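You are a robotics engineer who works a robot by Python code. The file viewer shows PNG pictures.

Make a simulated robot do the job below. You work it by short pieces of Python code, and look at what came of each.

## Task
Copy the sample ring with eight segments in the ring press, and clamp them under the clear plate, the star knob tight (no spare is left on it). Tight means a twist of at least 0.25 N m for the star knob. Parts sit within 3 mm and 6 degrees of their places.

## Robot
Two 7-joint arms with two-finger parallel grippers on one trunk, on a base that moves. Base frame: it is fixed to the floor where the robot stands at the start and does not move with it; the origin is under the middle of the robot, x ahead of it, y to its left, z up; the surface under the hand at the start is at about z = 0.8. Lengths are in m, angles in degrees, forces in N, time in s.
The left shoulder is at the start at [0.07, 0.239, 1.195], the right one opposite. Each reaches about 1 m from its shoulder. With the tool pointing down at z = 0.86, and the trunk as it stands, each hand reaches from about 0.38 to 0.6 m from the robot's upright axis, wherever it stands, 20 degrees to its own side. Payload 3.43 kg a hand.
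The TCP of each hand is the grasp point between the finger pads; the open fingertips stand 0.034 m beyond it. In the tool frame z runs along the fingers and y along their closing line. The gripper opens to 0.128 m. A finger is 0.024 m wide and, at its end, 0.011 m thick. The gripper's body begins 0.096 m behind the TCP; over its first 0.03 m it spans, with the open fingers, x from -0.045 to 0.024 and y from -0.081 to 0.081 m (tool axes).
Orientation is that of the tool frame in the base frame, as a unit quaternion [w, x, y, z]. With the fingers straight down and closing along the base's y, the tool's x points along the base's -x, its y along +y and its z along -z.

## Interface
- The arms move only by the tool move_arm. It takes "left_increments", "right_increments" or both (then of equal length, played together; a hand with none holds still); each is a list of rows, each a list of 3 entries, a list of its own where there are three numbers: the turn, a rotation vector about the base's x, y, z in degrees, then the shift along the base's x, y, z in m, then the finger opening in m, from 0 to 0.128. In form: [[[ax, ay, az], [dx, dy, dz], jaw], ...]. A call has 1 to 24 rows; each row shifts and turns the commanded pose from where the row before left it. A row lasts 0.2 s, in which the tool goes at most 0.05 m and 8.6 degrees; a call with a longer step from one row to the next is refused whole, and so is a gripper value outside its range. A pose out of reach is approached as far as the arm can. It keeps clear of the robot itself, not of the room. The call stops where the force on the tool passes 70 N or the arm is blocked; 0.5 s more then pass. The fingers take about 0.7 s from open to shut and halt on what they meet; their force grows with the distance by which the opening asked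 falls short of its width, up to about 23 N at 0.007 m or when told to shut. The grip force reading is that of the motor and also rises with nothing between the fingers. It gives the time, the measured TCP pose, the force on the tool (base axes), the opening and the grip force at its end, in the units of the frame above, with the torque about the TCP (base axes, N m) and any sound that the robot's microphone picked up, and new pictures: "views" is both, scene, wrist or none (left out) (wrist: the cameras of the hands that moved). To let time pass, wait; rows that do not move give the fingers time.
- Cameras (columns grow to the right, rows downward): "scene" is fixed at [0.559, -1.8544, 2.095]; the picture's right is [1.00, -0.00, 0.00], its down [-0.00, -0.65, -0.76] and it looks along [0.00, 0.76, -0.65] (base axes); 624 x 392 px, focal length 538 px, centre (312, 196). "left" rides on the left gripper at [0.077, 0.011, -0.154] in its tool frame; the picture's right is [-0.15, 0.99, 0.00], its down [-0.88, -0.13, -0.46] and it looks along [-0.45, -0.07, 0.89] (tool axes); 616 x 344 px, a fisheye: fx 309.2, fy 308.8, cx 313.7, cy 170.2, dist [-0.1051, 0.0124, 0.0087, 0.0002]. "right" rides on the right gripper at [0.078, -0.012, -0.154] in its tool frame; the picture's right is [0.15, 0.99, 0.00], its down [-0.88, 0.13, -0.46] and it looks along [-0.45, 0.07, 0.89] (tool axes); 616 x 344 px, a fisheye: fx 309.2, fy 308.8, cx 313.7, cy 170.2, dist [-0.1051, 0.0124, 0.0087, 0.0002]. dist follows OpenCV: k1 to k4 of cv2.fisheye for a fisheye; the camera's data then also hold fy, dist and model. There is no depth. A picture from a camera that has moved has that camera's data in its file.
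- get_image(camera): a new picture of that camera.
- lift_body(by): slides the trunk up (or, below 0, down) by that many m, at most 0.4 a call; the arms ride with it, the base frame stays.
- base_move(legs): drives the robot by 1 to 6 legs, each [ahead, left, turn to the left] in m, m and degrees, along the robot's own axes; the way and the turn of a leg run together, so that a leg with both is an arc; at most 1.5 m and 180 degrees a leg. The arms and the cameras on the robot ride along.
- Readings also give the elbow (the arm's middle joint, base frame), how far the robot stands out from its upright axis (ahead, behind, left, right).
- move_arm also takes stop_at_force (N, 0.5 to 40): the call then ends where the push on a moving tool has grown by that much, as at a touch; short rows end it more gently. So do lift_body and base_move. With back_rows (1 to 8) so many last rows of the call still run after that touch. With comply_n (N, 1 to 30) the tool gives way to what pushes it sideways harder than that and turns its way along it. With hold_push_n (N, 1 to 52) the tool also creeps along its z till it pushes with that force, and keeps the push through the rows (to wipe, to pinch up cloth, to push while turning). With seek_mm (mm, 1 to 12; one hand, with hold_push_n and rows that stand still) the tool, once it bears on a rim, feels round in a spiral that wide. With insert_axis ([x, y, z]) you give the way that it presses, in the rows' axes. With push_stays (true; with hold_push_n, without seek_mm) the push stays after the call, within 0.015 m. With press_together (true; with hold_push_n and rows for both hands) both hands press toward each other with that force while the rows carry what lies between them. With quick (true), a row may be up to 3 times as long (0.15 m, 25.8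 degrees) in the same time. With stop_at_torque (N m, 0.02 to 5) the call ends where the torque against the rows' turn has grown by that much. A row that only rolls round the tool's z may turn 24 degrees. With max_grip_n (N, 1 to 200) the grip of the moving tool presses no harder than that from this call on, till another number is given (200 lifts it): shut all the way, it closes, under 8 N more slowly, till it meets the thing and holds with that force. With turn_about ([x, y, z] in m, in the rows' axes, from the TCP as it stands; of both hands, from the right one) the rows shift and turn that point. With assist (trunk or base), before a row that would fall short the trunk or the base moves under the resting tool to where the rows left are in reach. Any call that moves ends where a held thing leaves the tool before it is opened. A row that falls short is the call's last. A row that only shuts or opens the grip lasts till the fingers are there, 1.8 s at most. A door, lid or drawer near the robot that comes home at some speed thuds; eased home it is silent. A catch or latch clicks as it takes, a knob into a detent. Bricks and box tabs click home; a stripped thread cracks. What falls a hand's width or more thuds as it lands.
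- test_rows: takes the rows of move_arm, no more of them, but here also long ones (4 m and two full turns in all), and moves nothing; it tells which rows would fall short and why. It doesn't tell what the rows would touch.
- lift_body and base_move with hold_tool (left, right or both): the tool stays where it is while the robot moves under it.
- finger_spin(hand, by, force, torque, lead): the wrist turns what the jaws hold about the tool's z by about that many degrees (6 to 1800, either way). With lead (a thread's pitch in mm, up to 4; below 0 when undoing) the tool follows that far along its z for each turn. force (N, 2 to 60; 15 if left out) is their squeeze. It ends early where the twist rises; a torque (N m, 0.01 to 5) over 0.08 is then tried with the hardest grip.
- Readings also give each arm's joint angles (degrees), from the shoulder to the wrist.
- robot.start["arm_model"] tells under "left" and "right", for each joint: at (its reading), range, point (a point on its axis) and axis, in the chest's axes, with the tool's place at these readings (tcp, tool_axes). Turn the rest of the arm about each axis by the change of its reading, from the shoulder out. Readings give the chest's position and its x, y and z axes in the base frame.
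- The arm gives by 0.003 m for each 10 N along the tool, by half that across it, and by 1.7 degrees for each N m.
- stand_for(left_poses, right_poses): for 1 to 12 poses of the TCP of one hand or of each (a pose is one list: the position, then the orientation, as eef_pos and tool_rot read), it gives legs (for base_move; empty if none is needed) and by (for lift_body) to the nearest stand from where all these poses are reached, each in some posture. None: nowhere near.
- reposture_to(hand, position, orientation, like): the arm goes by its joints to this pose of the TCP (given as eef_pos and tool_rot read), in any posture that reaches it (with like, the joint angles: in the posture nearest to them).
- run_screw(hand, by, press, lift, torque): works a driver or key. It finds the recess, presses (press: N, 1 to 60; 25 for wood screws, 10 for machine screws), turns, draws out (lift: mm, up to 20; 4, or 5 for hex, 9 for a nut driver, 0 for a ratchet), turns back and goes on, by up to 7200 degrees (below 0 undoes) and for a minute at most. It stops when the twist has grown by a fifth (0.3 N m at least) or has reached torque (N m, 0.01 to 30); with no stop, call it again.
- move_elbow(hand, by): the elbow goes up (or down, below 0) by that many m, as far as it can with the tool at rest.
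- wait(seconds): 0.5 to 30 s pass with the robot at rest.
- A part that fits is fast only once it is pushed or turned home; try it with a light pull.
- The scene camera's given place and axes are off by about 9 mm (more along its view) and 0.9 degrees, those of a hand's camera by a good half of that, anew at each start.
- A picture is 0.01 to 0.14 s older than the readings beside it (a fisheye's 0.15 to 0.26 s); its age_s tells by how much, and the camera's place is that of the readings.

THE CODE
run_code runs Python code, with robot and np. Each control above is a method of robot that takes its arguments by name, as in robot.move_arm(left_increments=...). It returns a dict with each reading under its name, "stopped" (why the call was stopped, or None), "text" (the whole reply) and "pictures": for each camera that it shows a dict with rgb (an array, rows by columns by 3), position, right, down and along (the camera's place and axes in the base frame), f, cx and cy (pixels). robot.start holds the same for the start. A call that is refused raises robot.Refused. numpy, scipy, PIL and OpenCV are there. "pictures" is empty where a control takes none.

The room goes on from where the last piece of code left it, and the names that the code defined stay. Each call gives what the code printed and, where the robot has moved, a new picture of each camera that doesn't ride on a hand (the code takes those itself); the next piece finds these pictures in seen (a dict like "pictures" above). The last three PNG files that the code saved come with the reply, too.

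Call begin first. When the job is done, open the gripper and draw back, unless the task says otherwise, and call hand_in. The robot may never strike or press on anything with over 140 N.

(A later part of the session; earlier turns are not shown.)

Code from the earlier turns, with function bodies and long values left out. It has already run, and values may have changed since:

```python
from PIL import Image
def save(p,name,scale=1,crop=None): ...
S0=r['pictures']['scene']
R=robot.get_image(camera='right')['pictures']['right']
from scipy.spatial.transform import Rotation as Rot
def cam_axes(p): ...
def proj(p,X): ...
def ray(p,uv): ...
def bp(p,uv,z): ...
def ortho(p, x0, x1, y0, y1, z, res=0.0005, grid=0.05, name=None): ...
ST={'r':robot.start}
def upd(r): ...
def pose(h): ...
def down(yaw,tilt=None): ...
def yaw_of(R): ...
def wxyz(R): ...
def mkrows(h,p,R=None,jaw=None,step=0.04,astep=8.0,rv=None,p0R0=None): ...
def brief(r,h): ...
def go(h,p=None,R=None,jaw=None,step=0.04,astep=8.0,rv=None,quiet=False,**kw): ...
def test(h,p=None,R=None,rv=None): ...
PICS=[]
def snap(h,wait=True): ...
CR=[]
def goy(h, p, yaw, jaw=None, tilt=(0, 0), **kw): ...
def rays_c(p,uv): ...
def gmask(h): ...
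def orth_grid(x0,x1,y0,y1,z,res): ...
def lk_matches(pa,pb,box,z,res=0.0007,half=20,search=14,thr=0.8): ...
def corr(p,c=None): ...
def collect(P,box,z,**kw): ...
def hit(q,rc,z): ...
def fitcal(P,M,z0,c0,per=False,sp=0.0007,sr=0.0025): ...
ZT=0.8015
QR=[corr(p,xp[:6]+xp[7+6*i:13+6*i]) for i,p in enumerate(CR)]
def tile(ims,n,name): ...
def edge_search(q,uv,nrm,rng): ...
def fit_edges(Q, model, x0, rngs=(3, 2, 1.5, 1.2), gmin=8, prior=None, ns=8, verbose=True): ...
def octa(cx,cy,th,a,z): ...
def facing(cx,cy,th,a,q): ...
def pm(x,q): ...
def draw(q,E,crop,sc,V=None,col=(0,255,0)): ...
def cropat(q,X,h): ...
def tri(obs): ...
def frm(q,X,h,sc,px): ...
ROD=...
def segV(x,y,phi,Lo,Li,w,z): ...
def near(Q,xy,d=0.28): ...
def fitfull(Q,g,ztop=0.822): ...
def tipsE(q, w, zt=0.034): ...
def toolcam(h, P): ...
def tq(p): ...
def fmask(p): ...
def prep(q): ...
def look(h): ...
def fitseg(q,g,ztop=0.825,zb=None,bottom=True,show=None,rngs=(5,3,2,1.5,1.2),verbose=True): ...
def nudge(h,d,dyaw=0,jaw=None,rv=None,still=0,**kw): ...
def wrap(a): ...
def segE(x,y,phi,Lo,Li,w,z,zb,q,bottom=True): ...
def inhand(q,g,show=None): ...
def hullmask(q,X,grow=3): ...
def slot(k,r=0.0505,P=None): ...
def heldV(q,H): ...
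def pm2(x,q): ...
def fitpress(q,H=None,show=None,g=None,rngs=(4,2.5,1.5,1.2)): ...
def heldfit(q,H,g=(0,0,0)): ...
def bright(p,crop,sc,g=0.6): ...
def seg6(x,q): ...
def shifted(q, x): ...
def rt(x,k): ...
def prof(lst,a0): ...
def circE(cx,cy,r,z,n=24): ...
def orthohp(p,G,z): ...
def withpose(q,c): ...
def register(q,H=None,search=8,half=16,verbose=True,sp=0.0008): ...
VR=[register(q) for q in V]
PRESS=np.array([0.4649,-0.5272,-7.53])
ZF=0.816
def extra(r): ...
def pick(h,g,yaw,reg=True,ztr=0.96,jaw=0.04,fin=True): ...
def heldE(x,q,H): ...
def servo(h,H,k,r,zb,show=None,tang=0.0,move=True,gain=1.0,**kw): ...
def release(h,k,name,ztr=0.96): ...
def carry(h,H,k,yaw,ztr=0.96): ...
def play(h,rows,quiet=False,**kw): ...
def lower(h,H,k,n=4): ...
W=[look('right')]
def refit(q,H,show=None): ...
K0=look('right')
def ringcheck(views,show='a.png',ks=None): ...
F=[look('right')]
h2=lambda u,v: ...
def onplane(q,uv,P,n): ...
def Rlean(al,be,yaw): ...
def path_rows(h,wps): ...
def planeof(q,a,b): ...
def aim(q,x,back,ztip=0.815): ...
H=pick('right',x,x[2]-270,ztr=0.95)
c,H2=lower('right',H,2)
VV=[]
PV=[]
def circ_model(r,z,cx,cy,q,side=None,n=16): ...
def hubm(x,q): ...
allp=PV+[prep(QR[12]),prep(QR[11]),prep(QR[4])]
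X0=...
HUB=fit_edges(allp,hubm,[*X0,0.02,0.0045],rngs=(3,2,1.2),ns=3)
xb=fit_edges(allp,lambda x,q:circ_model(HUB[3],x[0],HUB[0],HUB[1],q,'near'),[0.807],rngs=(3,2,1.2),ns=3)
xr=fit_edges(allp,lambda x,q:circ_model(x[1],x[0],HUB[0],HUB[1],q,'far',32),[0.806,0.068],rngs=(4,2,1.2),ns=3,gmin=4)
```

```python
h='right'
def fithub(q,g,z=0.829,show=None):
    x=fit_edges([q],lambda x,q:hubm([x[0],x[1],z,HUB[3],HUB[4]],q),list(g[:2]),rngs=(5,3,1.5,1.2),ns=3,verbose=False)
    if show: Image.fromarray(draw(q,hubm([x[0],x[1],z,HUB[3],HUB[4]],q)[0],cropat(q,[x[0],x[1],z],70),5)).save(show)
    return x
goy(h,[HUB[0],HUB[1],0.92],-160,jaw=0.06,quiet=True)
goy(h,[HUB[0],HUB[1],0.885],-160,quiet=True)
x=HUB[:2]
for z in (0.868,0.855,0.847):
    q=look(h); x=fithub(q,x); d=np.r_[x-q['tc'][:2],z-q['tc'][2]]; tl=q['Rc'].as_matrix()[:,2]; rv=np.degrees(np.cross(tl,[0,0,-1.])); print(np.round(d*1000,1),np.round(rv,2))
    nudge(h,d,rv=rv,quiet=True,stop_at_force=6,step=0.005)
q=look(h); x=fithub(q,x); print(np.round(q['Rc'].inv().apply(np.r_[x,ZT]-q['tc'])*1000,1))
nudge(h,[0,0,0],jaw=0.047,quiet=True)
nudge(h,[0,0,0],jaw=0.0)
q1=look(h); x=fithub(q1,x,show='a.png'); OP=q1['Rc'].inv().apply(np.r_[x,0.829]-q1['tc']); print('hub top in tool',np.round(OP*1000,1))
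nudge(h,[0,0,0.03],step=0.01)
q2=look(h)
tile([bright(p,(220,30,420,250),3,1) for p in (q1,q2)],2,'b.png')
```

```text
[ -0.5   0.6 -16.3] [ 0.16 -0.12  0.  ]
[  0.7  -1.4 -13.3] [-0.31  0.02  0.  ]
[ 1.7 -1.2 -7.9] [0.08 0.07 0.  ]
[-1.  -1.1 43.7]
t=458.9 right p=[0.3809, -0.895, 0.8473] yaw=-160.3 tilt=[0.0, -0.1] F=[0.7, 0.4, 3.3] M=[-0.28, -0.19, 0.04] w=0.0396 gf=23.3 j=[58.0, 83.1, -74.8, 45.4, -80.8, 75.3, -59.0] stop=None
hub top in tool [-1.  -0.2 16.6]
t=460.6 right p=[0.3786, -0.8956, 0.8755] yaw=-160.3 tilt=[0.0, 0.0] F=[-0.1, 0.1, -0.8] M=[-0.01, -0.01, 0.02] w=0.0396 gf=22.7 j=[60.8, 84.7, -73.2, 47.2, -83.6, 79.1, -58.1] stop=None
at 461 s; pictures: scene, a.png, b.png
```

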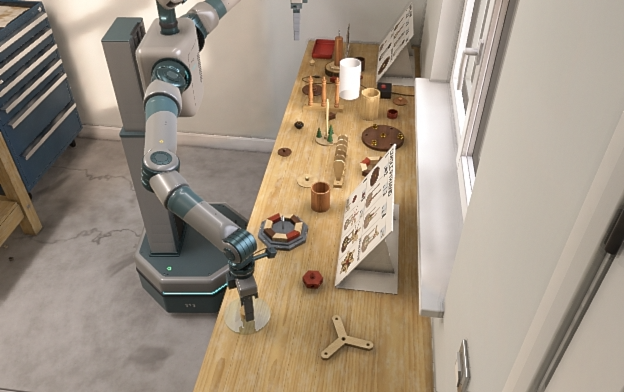

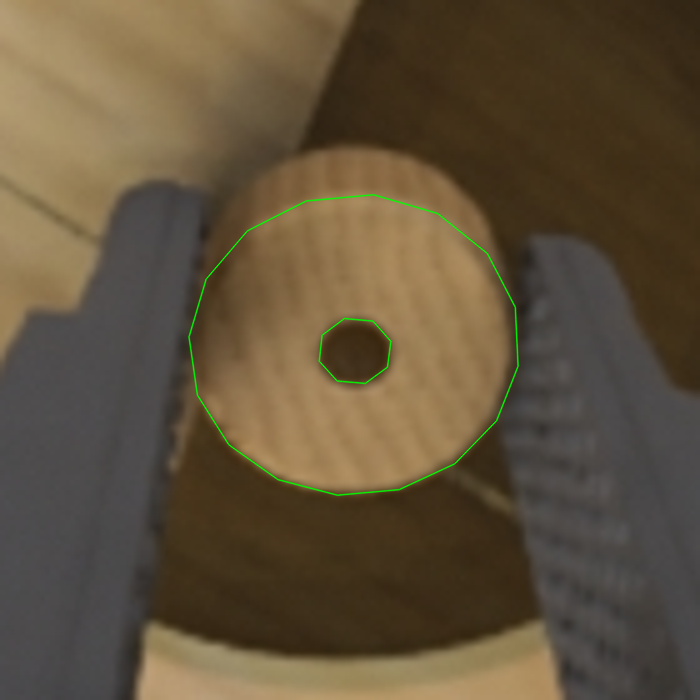

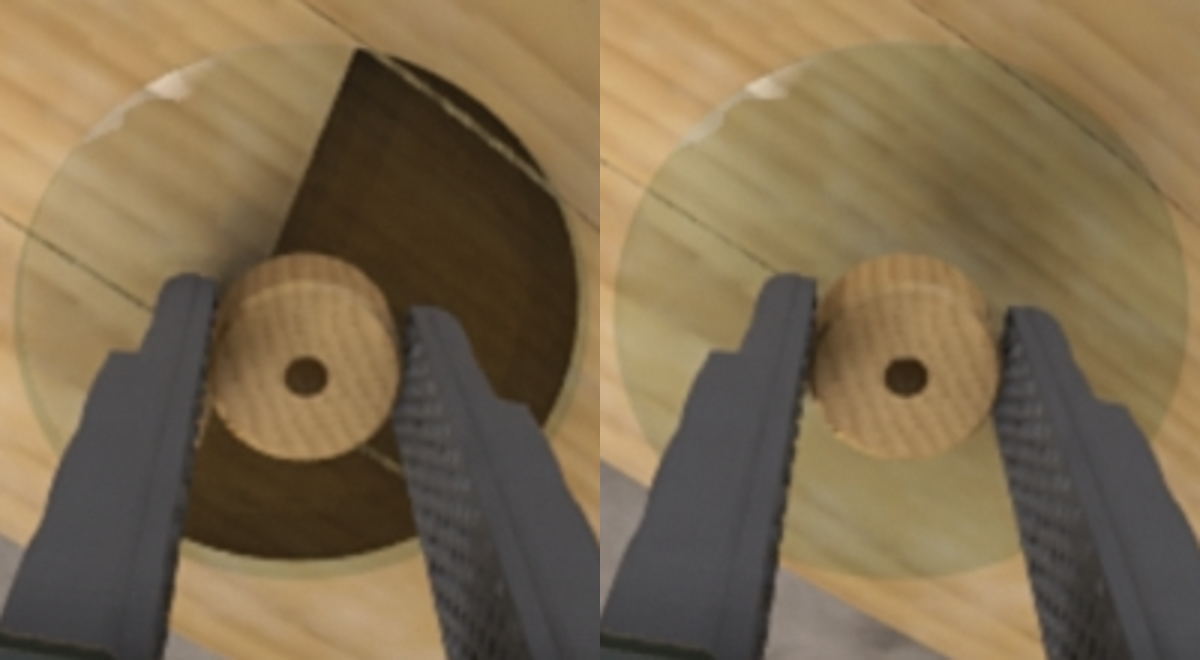

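```python
OB=np.array([-0.0012,-0.0001,0.0447])   # plate bottom centre in the tool frame
RODXY=np.array([0.4648,-0.5271])
def servo_r(h,O,rad,zb,xy=None,move=True,gain=1.0,**kw):
    xy=RODXY if xy is None else xy
    q=look(h); a=np.linspace(0,6.28,24)
    X=q['tc']+q['Rc'].apply(O+np.stack([rad*np.cos(a),rad*np.sin(a),np.full(24,-0.004)],1))
    m0=q['mask'].copy(); q['mask'][hullmask(q,X,4)]=0
    q=register(q,verbose=False); q['mask']=m0
    tl=q['Rc'].as_matrix()[:,2]; rv=np.degrees(np.cross(tl,[0,0,-1.]))
    c=q['tc']+q['Rc'].apply(O); c2=q['tc']+(Rot.from_rotvec(rv,degrees=True)*q['Rc']).apply(O)
    if np.linalg.norm(rv)<0.35: rv=rv*0; c2=c
    d=np.r_[xy-c2[:2],zb-c2[2]]
    print('off mm',np.round((c[:2]-xy)*1000,2),'zb',round(c[2],4),'tilt',np.round(np.degrees(tl[:2]),2),'F',ST['r'][h+'_ft_force'],'M',ST['r'][h+'_moment'])
    if move: nudge(h,d*np.array([gain,gain,1]),rv=rv,quiet=True,**kw)
    return q,c,d,rv
goy(h,[0.379,-0.89,0.97],-160,quiet=True,step=0.03)
goy(h,[*RODXY,0.97],-160,step=0.03)
for zb in (0.900,0.892,0.888): servo_r(h,OB,0.068,zb)
for i in range(5):
    q,c,d,rv=servo_r(h,OB,0.068,0.885,move=False)
    if np.linalg.norm(d[:2])<0.0004 and c[2]<0.887: break
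    d[2]=-0.001 if c[2]>0.8855 else 0
    if i<4: nudge(h,d*[0.85,0.85,1],rv=rv,quiet=True)
save(q,'a.png',4,(200,20,440,260))
```

```text
t=465.5 right p=[0.4618, -0.5247, 0.9705] yaw=-159.9 tilt=[0.0, 0.0] F=[-0.4, -0.6, -1.2] M=[0.02, -0.03, 0.03] w=0.0396 gf=23.3 j=[65.9, 83.2, -62.8, 113.6, -91.5, 94.0, 9.5] stop=None
off mm [-5.68  3.06] zb 0.9264 tilt [-0.05 -0.12] F [0.6, 0.9, -1.6] M [0.0, -0.02, 0.03]
off mm [ 1.18 -1.02] zb 0.8986 tilt [-0.   -0.13] F [-0.8, -0.2, -0.5] M [0.01, 0.0, 0.01]
off mm [ 1.14 -1.47] zb 0.892 tilt [-0.03 -0.13] F [-0.2, 1.3, -1.9] M [-0.04, 0.02, 0.03]
off mm [0.08 1.03] zb 0.8884 tilt [-0.03 -0.12] F [-0.2, 0.1, -3.0] M [0.03, 0.01, 0.03]
off mm [0.07 0.52] zb 0.8867 tilt [-0.02 -0.12] F [-0.3, -0.8, -1.3] M [0.0, -0.02, 0.0]
off mm [ 0.01 -0.25] zb 0.886 tilt [ 0.01 -0.09] F [0.3, 0.2, -1.1] M [0.01, -0.03, -0.03]
at 472 s; pictures: scene, a.png
```

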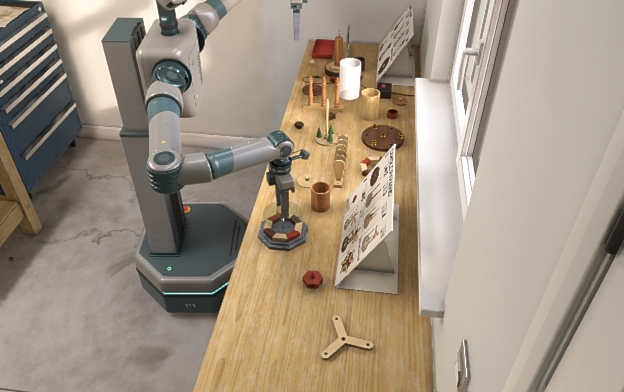

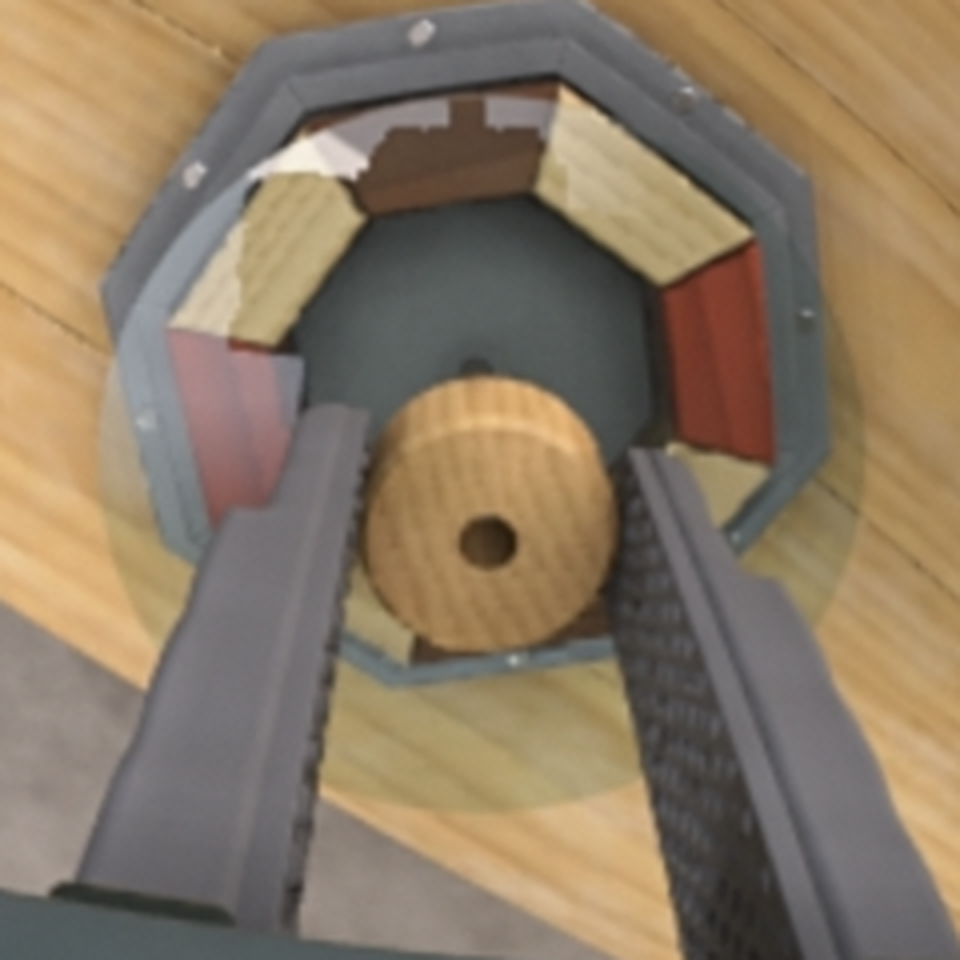

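```python
r=nudge(h,[0,0,-0.003],step=0.001,stop_at_force=3,quiet=True)
for i in range(12):
    q,c,d,rv=servo_r(h,OB,0.068,0.8397,move=False)
    if r['stopped'] or c[2]<0.8402: break
    dz=max(-0.004 if c[2]>0.876 else -0.008,0.8397-c[2]-0.002)
    r=nudge(h,[d[0]*0.6,d[1]*0.6,dz],step=0.001,stop_at_force=4,quiet=True)
save(q,'a.png',4,(200,20,440,260))
```

```text
off mm [ 0.16 -1.41] zb 0.8827 tilt [-0.02 -0.09] F [-0.4, 0.3, -0.5] M [0.01, 0.03, -0.01]
off mm [-0.75  0.2 ] zb 0.8791 tilt [-0.03 -0.1 ] F [-0.2, 0.3, -2.1] M [0.0, -0.03, -0.03]
off mm [ 0.4  -0.67] zb 0.8756 tilt [ 0.01 -0.09] F [0.0, 0.1, -1.9] M [0.06, -0.04, -0.02]
off mm [0.56 0.65] zb 0.8668 tilt [-0.02 -0.11] F [-1.1, 0.4, -1.6] M [0.01, 0.03, 0.01]
off mm [ 0.12 -0.13] zb 0.8591 tilt [ 0.02 -0.09] F [-0.8, -0.9, -0.7] M [0.03, 0.03, -0.03]
off mm [-0.04 -0.7 ] zb 0.8509 tilt [ 0.01 -0.1 ] F [0.7, -0.9, -1.0] M [-0.01, -0.01, -0.02]
off mm [-0.44  0.59] zb 0.8429 tilt [ 0.02 -0.08] F [0.2, 0.6, -0.9] M [-0.02, -0.01, -0.03]
off mm [-0.38  0.62] zb 0.8404 tilt [ 0.04 -0.15] F [0.8, 0.6, 1.9] M [-0.03, 0.0, -0.01]
t=491.0 right p=[0.4665, -0.5266, 0.8844] yaw=-159.9 tilt=[0.0, 0.0] F=[-0.1, -0.4, 0.8] M=[-0.03, 0.0, 0.02] w=0.0396 gf=22.6 j=[58.3, 81.7, -66.4, 111.3, -97.1, 84.2, 8.8] stop=stopped in row 3 (right hand): the force on the tool changed by as much as was asked; the commanded pose now lies on the row's line, as far along as the tool got
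off mm [-0.33  0.3 ] zb 0.8404 tilt [ 0.02 -0.15] F [0.6, -0.4, 0.8] M [-0.01, 0.02, 0.01]
at 491 s; pictures: scene, a.png
```

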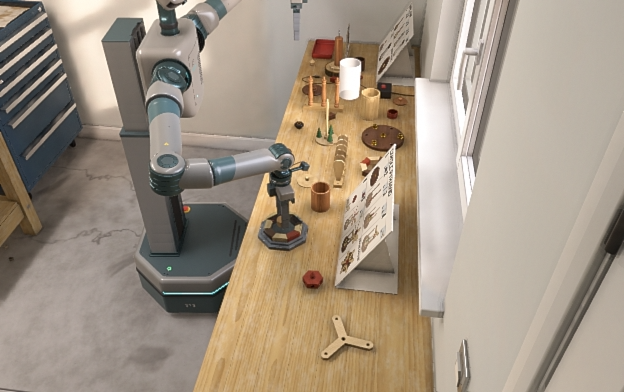

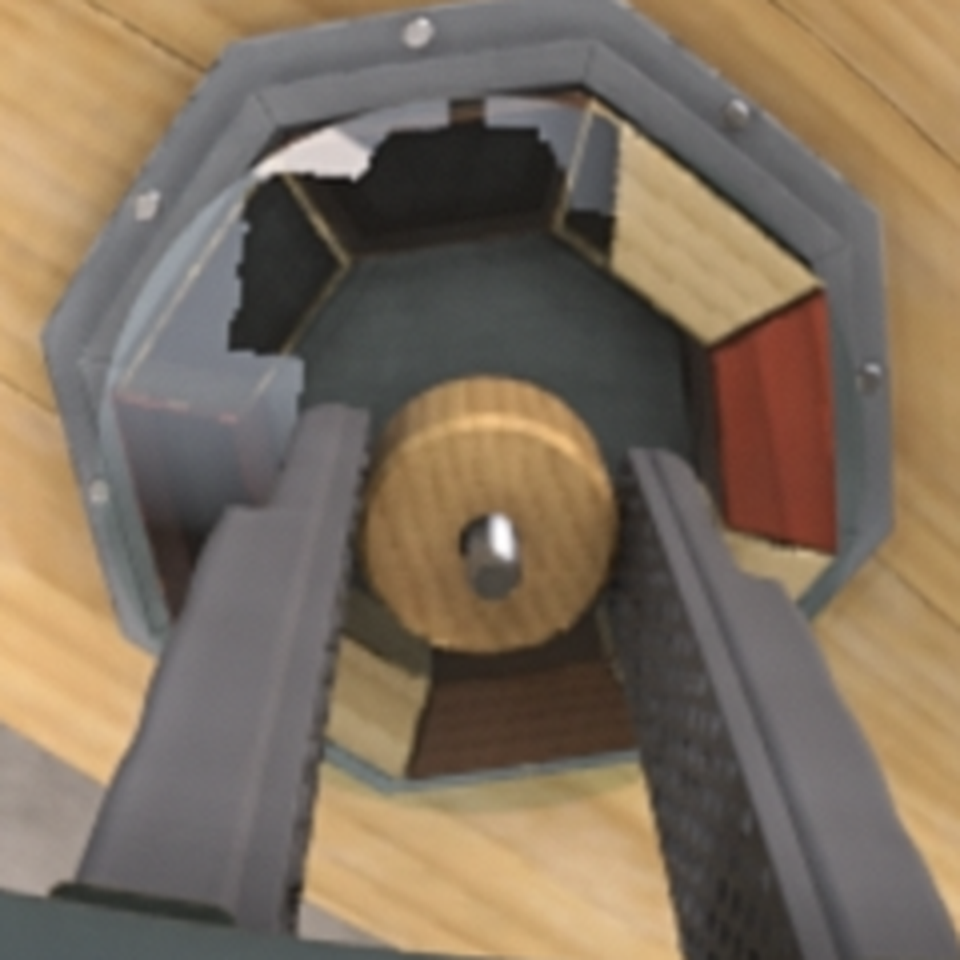

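```python
nudge(h,[0,0,0],jaw=0.056,quiet=True)
nudge(h,[0,0,0.07],step=0.015,quiet=True)
qp=look(h)
goy(h,[0.46,-0.35,0.97],-120,jaw=0.1,quiet=True)
goy(h,[0.47,-0.10,0.97],-25,quiet=True)
goy(h,[0.49,0.12,0.97],-25,dry=True)
KV=[]
for p,yw in (([0.49,0.11,0.93],-25),([0.47,0.07,0.92],40),([0.46,0.12,0.92],-70)):
    goy(h,p,yw); KV.append(look(h))
print(ST['r']['right_elbow'])
tile([bright(q,cropat(q,[0.505,0.13,0.815],45),6,0.6) for q in KV+[K0,W[1]]],3,'a.png'); save(qp,'b.png',4,(200,20,440,260))
```

```text
every row is in reach
t=501.3 right p=[0.4915, 0.1066, 0.9311] yaw=-24.8 tilt=[0.1, -0.0] F=[-0.8, 0.3, 0.3] M=[-0.02, -0.01, 0.03] w=0.0997 gf=0.1 j=[81.5, 3.2, -84.4, 101.4, -97.7, 96.7, -57.9] stop=None
t=504.2 right p=[0.4718, 0.0697, 0.9204] yaw=39.7 tilt=[-0.1, 0.1] F=[0.2, 0.5, 0.6] M=[0.0, -0.03, 0.01] w=0.0997 gf=0.1 j=[82.8, 8.2, -87.9, 108.9, -96.6, 93.2, -119.4] stop=None
t=508.1 right p=[0.4598, 0.1225, 0.9219] yaw=-70.0 tilt=[0.3, -0.4] F=[0.2, 1.0, -0.2] M=[0.01, -0.02, 0.01] w=0.0997 gf=0.1 j=[78.9, 0.8, -84.0, 103.9, -99.9, 98.4, -8.3] stop=None
[0.4927, -0.2143, 1.1149]
at 509 s; pictures: scene, a.png, b.png
```

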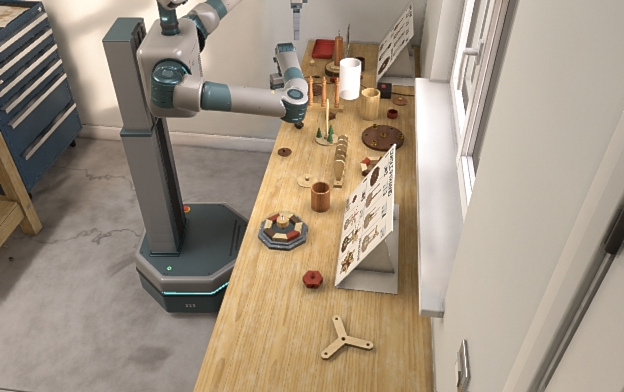

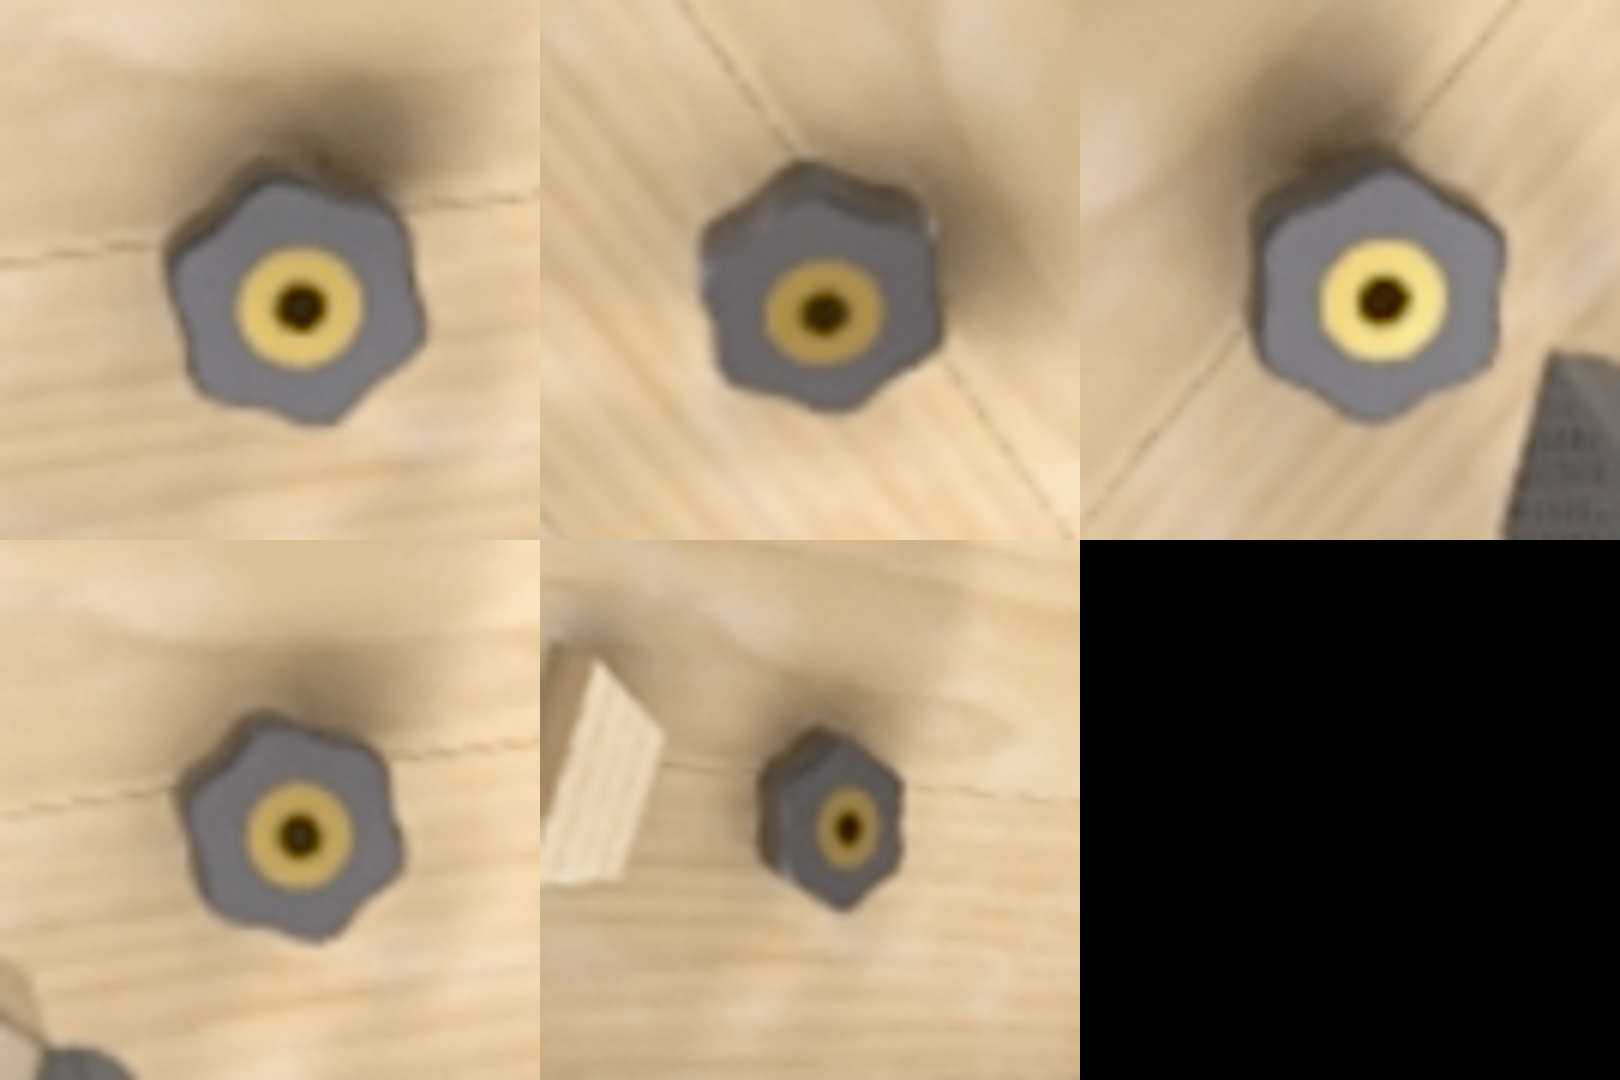

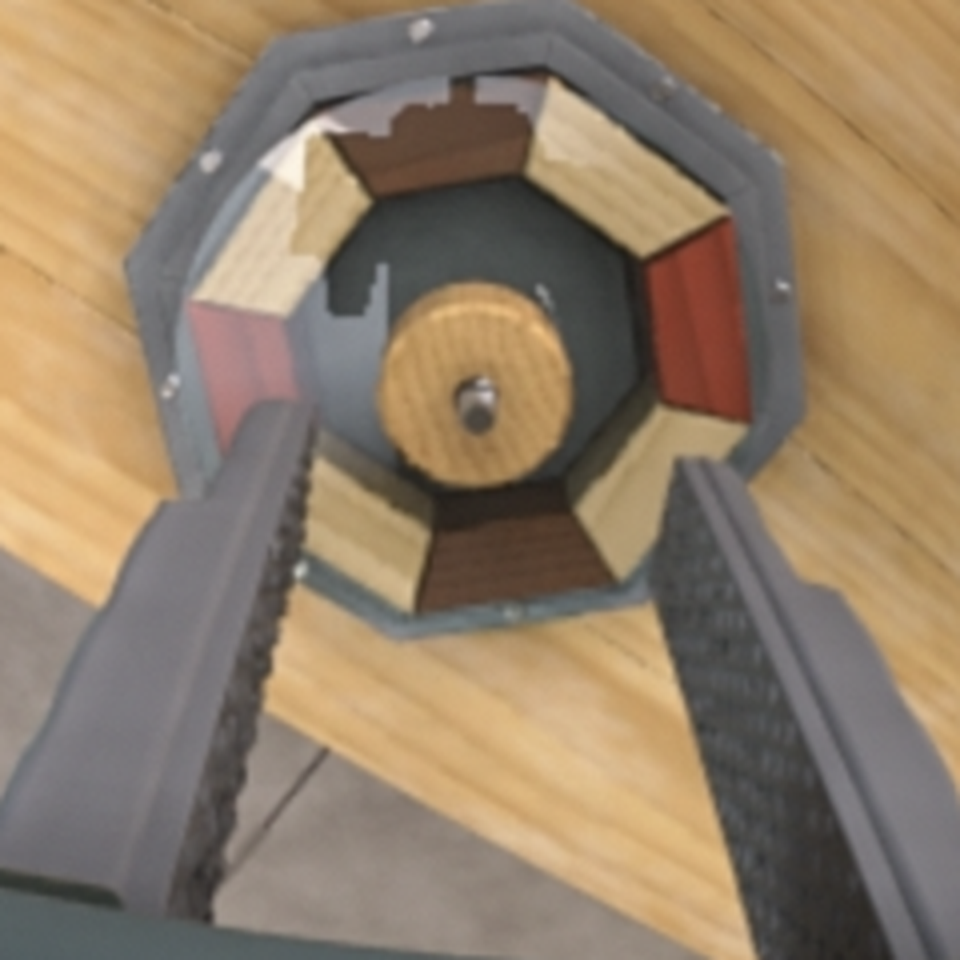

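```python
KA=KV+[K0,W[1]]
def insm(x,q):
    E,Vv=circ_model(x[3],x[2],x[0],x[1],q,None,12); E2,V2=circ_model(x[4],x[2],x[0],x[1],q,None,8); return E+E2,Vv+V2
X0=tri([(q,frm(q,[0.505,0.13,0.815],45,6,px)) for q,px in zip(KA,((301,307),(824-540,314),(1383-1080,300),(299,836-540),(848-540,828-540)))])
INS=fit_edges(KA,insm,[*X0,0.009,0.0036],rngs=(2,1.2),ns=3)
def starE(cx,cy,z,r0,a,th,q,side='top',n=36):
    an=np.radians(th+np.arange(n+1)*360/n); r=r0+a*np.cos(6*(an-np.radians(th))); P=np.stack([cx+r*np.cos(an),cy+r*np.sin(an),np.full(n+1,z)],1)
    E=[(P[i],P[i+1]) for i in range(n)]; Vv=[]
    for A_,B_ in E:
        d=B_-A_; nn=np.array([d[1],-d[0],0]); nn/=np.linalg.norm(nn); v=q['position']-A_; fc=nn@v/np.linalg.norm(v)
        Vv.append(fc<-0.02 if side=='top' else fc>0.12)
    return E,Vv
def starm(x,q):
    E,Vv=starE(x[0],x[1],x[2],x[3],x[4],x[5],q); E2,V2=starE(x[0],x[1],x[6],x[3],x[4],x[5],q,'bot'); E3,V3=insm([x[0],x[1],x[7],INS[3],INS[4]],q)
    return E+E2+E3,Vv+V2+V3
KN=fit_edges(KA,starm,[INS[0],INS[1],INS[2],0.018,0.001,0,INS[2]-0.014,INS[2]],rngs=(3,2,1.2),ns=2)
tile([draw(dict(q,rgb=(255*(q['rgb']/255.)**0.6).astype(np.uint8)),starm(KN,q)[0],cropat(q,[0.505,0.13,0.815],45),6,starm(KN,q)[1]) for q in KA],3,'a.png')
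tile([bright(q,cropat(q,[0.505,0.13,0.815],18),14,0.6) for q in (S0,R,CR[0],PICS[1])],4,'b.png')
```

```text
tri [0.5063 0.1319 0.827 ] [[-1.4, -0.8], [-1.2, 1.2], [-0.2, -0.6], [0.4, -0.6], [0.1, 0.3]]
fit [0.5067, 0.1315, 0.8271, 0.009, 0.0038] n 240 med px 0.22
fit [0.5066, 0.1314, 0.8257, 0.0191, 0.0013, -1.3533, 0.8139, 0.8272] n 398 med px 0.21
at 509 s; pictures: a.png
```

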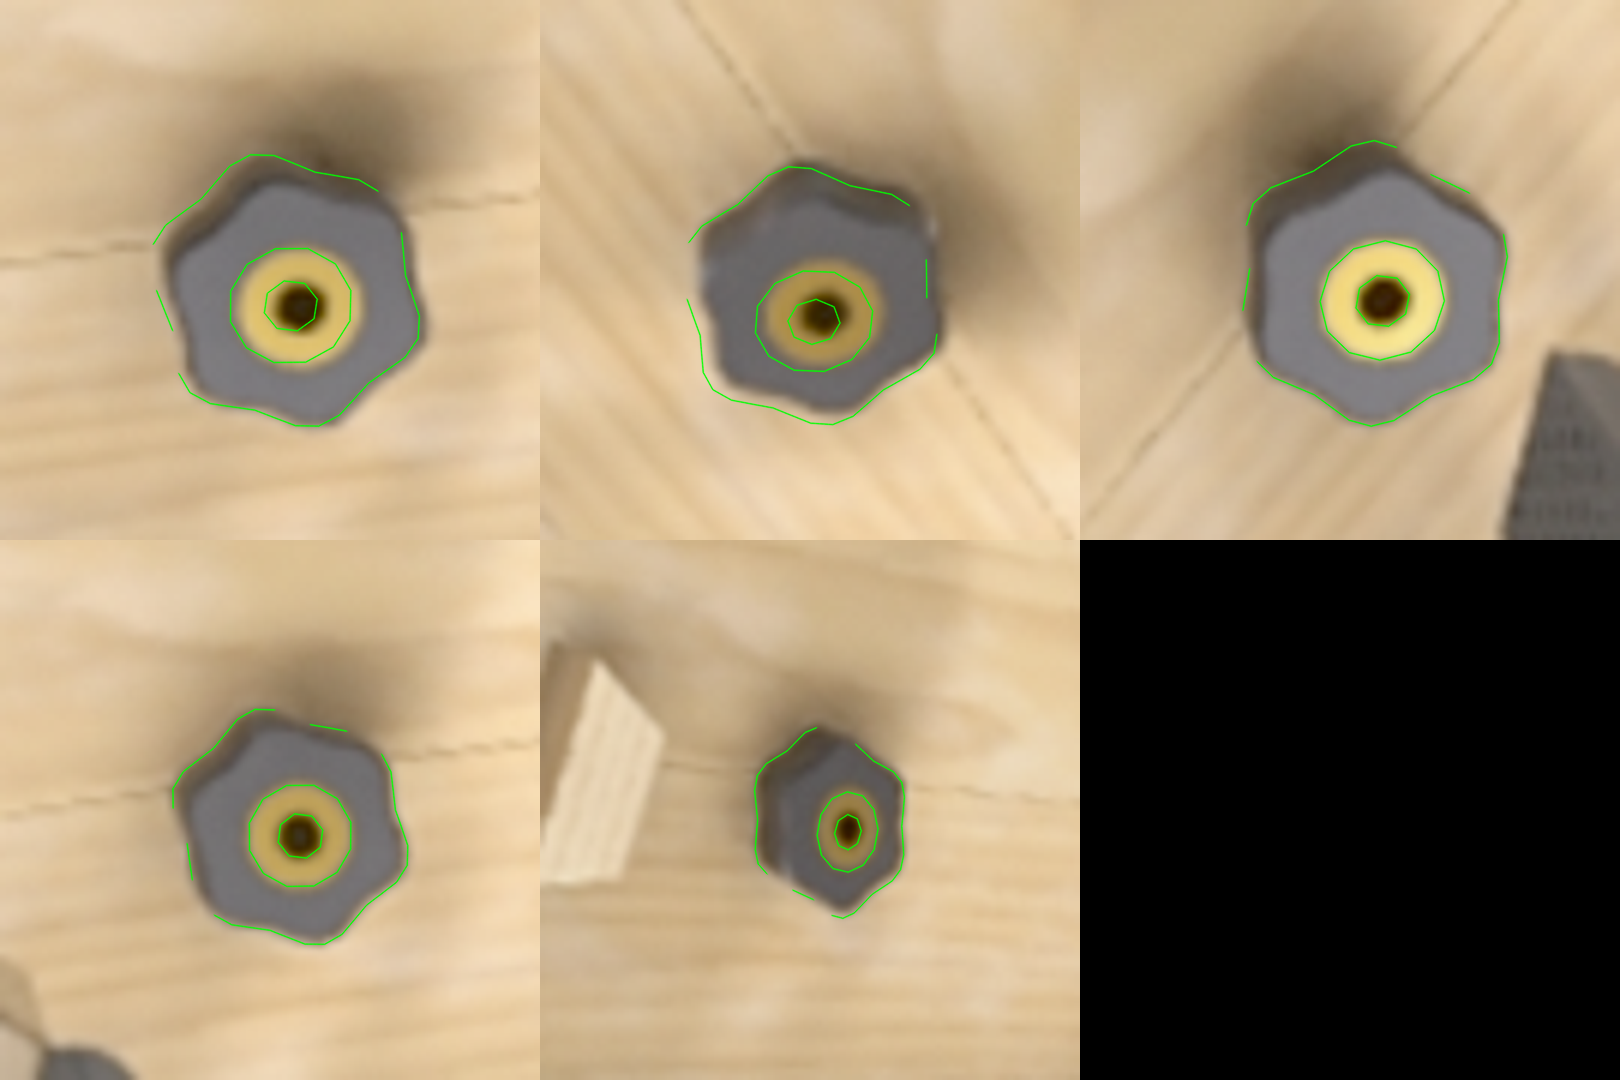

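```python
def fitknob(q,g,ztop=0.8257,show=None):
    m=lambda x,q: starm([x[0],x[1],ztop,KN[3],KN[4],x[2],ztop-0.012,ztop+0.0014],q)
    x=fit_edges([q],m,list(g[:3]),rngs=(5,3,1.5,1.2),ns=2,verbose=False)
    if show: Image.fromarray(draw(dict(q,rgb=(255*(q['rgb']/255.)**0.6).astype(np.uint8)),m(x,q)[0],cropat(q,[x[0],x[1],ztop],60),6,m(x,q)[1])).save(show)
    return x
x=np.array([KN[0],KN[1],KN[5]])
goy(h,[x[0],x[1],0.91],-1.35,jaw=0.056,quiet=True)
goy(h,[x[0],x[1],0.885],-1.35,quiet=True)
for z in (0.868,0.856,0.850,0.847):
    q=look(h); x=fitknob(q,x); d=np.r_[x[:2]-q['tc'][:2],z-q['tc'][2]]; tl=q['Rc'].as_matrix()[:,2]; rv=np.degrees(np.cross(tl,[0,0,-1.])); rv[2]=wrap(x[2]-yaw_of(q['Rc'])); print(np.round(d*1000,1),np.round(rv,2))
    nudge(h,d*[0.85,0.85,1],rv=rv if np.linalg.norm(rv)>0.5 else [0,0,0],quiet=True,stop_at_force=6,step=0.005)
for i in range(4):
    q=look(h); x=fitknob(q,x,show='a.png'); o=q['Rc'].inv().apply(np.r_[x[:2],0.82]-q['tc']); print(np.round(o*1000,1),q['tc'][2],q['tcp'][2])
    if abs(o[0])<0.0004 and abs(o[1])<0.001: break
    if i<3: nudge(h,q['Rc'].apply([o[0],o[1],0])*0.8,quiet=True)
```

```text
[  1.8  -0.9 -16.7] [-0.28  0.31 -0.33]
[  0.7   1.3 -12.7] [ 0.21  0.18 -0.13]
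[-0.2  0.  -5.4] [ 0.19  0.18 -0.55]
[ 0.2  0.4 -3.8] [-0.17  0.07  0.46]
[ 1.5  0.4 24.6] 0.8446480830330012 0.8446
[-0.3 -0.3 26.1] 0.8460555344297562 0.8447
at 519 s; pictures: scene, a.png
```

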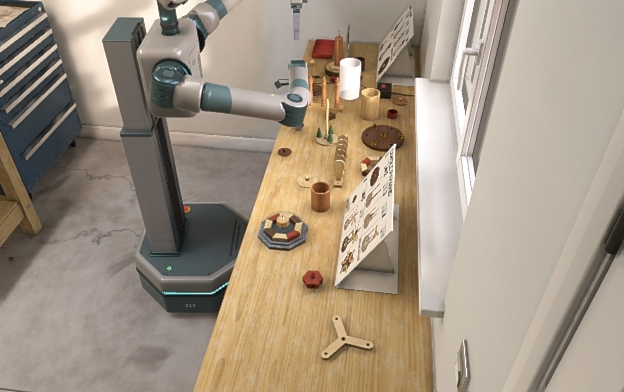

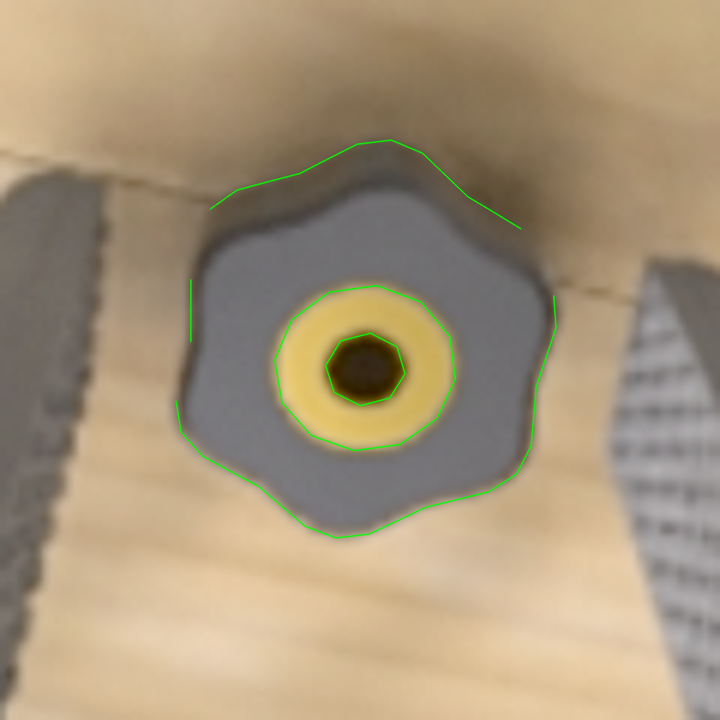

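```python
nudge(h,[0,0,0],jaw=0.043,quiet=True)
nudge(h,[0,0,0],jaw=0.0)
q1=look(h); x=fitknob(q1,x); zc=(q1['tc'][2]+q1['tcp'][2]+0.8446+0.8455)/4
x=fitknob(q1,x,ztop=0.8257+q1['tc'][2]-zc)
OK_=q1['Rc'].inv().apply(np.r_[x[:2],ZT+q1['tc'][2]-zc]-q1['tc']); print('knob bottom in tool',np.round(OK_*1000,2),x[2]-yaw_of(q1['Rc']))
nudge(h,[0,0,0.03],step=0.01,quiet=True)
q2=look(h)
def knob_in_hand(q):
    qq=dict(tq(q)); qq.pop('lab',None); qq['w']=q['w']
    # work in a flipped tool frame (x, -y, -z) so that up is +z
    Fm=np.diag([1,-1,-1.]); qq['position']=Fm@qq['position']
    for k in ('right','down','along'): qq[k]=Fm@qq[k]
    m=lambda x,q: starm([x[0],x[1],x[3],KN[3],KN[4],x[2],x[3]-0.012,x[3]+0.0014],q)
    z0=-(OK_[2]-0.0242)
    x=fit_edges([qq],m,[0,0,0,z0],rngs=(4,2,1.2),ns=2,verbose=False,prior=lambda x:np.array([(x[3]-z0)/0.0003]))
    print('knob in hand x,y mm',round(x[0]*1000,2),round(-x[1]*1000,2),'ang',round(x[2],1),'top z',round(-x[3]*1000,1)); return x
knob_in_hand(q1); knob_in_hand(q2)
goy(h,[0.505,0.13,0.97],-3,quiet=True)
goy(h,[0.47,-0.10,0.97],-3,quiet=True)
goy(h,[*RODXY,0.97],-3,step=0.035)
print(ST['r']['text'])
tile([bright(p,(260,70,400,210),5,0.6) for p in (q1,q2)],2,'a.png')
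```

```text
t=520.2 right p=[0.5072, 0.1317, 0.8448] yaw=-2.1 tilt=[-0.1, 0.0] F=[0.6, -0.3, -0.6] M=[-0.04, 0.0, -0.03] w=0.039 gf=23.2 j=[76.7, 0.2, -91.5, 92.6, -103.6, 89.0, -85.3] stop=None
knob bottom in tool [ 0.05 -0.24 43.28] 0.04735038635197908
knob in hand x,y mm 0.06 -0.18 ang 0.1 top z 19.1
knob in hand x,y mm -0.35 -0.1 ang 0.1 top z 19.9
t=529.1 right p=[0.4677, -0.5267, 0.9712] yaw=-3.3 tilt=[-0.1, 0.2] F=[0.6, -0.2, 0.5] M=[-0.02, 0.0, 0.03] w=0.039 gf=23.2 j=[76.3, 82.9, -72.7, 112.0, -89.9, 93.9, -147.9] stop=None
time: 529.1
left_eef_pos: [0.5008, 0.3507, 1.1734]
left_tool_rot: [-0.001, -0.001, 1.0, 0.0]
left_ft_force: [0.0, -0.3, 0.1]
left_moment: [-0.01, 0.0, 0.02]
left_grip_width: 0.1281
left_grip_force: 0.0
left_joint angles: [113.1, 60.0, -85.2, 111.6, 110.6, -108.3, 55.5]
left_elbow: [0.2918, 0.5955, 1.293]
right_eef_pos: [0.4677, -0.5267, 0.9712]
right_tool_rot: [-0.001, 0.029, 1.0, 0.002]
right_ft_force: [0.6, -0.2, 0.5]
right_moment: [-0.02, 0.0, 0.03]
right_grip_width: 0.039
right_grip_force: 23.2
right_joint angles: [76.3, 82.9, -72.7, 112.0, -89.9, 93.9, -147.9]
right_elbow: [0.153, -0.6618, 1.1868]
right joints allow a turn about the tool's z of: [320.0, -20.0]
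trunk travel left (down, up): [-0.675, 0.265]
robot x, y, heading: [0.001, 0.0014, -0.1]
stands out: [0.555, 0.299, 0.669, 0.734]
chest position: [0.0044, 0.0003, 1.1962]
chest axes: [[1.0, 0.0, -0.003], [0.0, 1.0, 0.0005], [0.003, -0.0005, 1.0]]
at 529 s; pictures: scene, a.png
```

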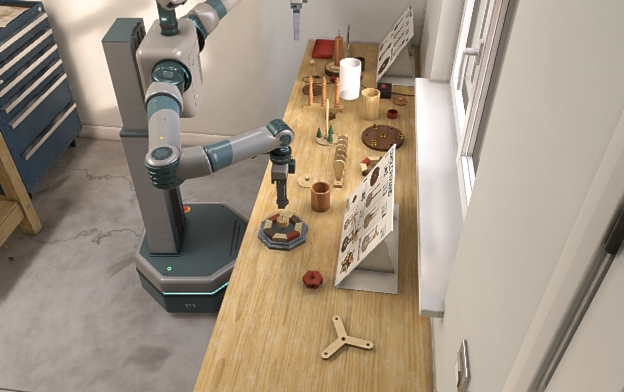

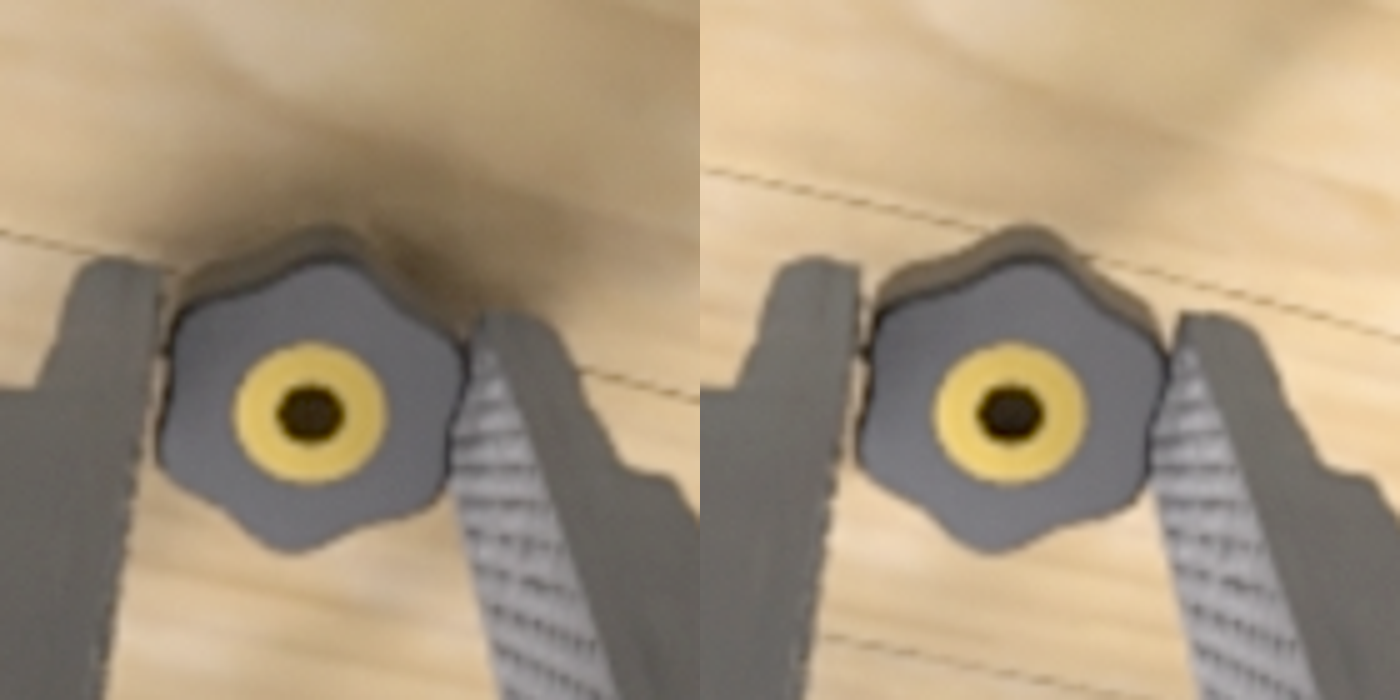

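```python
OKB=np.array([-0.0001,-0.0001,0.0435])
for zb in (0.900,0.892,0.888): servo_r(h,OKB,0.025,zb,gain=0.85)
for i in range(5):
    q,c,d,rv=servo_r(h,OKB,0.025,0.885,move=False)
    if np.linalg.norm(d[:2])<0.0004 and c[2]<0.8865: break
    d[2]=-0.001 if c[2]>0.8855 else 0
    if i<4: nudge(h,d*[0.7,0.7,1],rv=rv,quiet=True)
r=nudge(h,[0,0,-0.002],step=0.001,stop_at_force=3,quiet=True)
for i in range(8):
    q,c,d,rv=servo_r(h,OKB,0.025,0.867,move=False)
    if r['stopped'] or c[2]<0.868: break
    r=nudge(h,[d[0]*0.6,d[1]*0.6,-0.003],step=0.0007,stop_at_force=3,quiet=True)
save(q,'a.png',4,(200,20,440,260)); knob_in_hand(q)
```

```text
off mm [1.12 0.78] zb 0.9282 tilt [-0.12  0.24] F [-0.7, -0.1, 0.7] M [-0.01, -0.03, 0.02]
off mm [ 0.64 -1.01] zb 0.9006 tilt [-0.11  0.22] F [0.6, -0.5, 0.0] M [0.0, -0.02, 0.0]
off mm [-0.24 -0.44] zb 0.893 tilt [-0.2   0.23] F [-0.4, -0.7, -0.5] M [0.02, 0.0, 0.0]
off mm [0.85 0.06] zb 0.8862 tilt [-0.15  0.24] F [0.1, 1.1, -0.3] M [0.02, -0.04, 0.0]
off mm [-0.24  0.59] zb 0.8851 tilt [-0.17  0.25] F [0.0, -0.1, -0.1] M [0.01, 0.0, 0.05]
off mm [-0.21  0.57] zb 0.8851 tilt [-0.17  0.22] F [-0.4, -0.1, -0.9] M [-0.01, 0.0, -0.01]
off mm [-0.33 -0.04] zb 0.8849 tilt [-0.16  0.24] F [-0.1, 0.1, -0.1] M [-0.02, 0.0, -0.01]
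off mm [-0.38 -0.52] zb 0.8827 tilt [-0.17  0.25] F [-0.5, -0.2, -0.8] M [-0.03, -0.02, 0.0]
off mm [ 0.13 -0.14] zb 0.8805 tilt [-0.2   0.23] F [-0.1, -0.3, -0.5] M [0.0, 0.02, 0.0]
off mm [-0.46  0.59] zb 0.8776 tilt [-0.21  0.19] F [0.6, -1.1, -0.5] M [0.0, 0.0, 0.02]
off mm [-0.22 -0.34] zb 0.8745 tilt [-0.22  0.29] F [-0.5, 0.3, 0.5] M [0.0, 0.02, -0.02]
t=544.5 right p=[0.4654, -0.5266, 0.9167] yaw=-3.3 tilt=[-0.3, 0.2] F=[-1.7, 0.2, 0.6] M=[-0.01, 0.2, 0.03] w=0.039 gf=23.4 j=[70.6, 82.9, -75.4, 111.7, -93.6, 86.5, -148.1] stop=stopped in row 5 (right hand): the force on the tool changed by as much as was asked; the commanded pose now lies on the row's line, as far along as the tool got
off mm [-0.78  0.27] zb 0.8727 tilt [-0.35  0.24] F [-0.8, -0.9, 0.0] M [0.01, 0.19, -0.02]
knob in hand x,y mm 0.22 -0.16 ang 0.5 top z 19.1
at 545 s; pictures: scene, a.png
```

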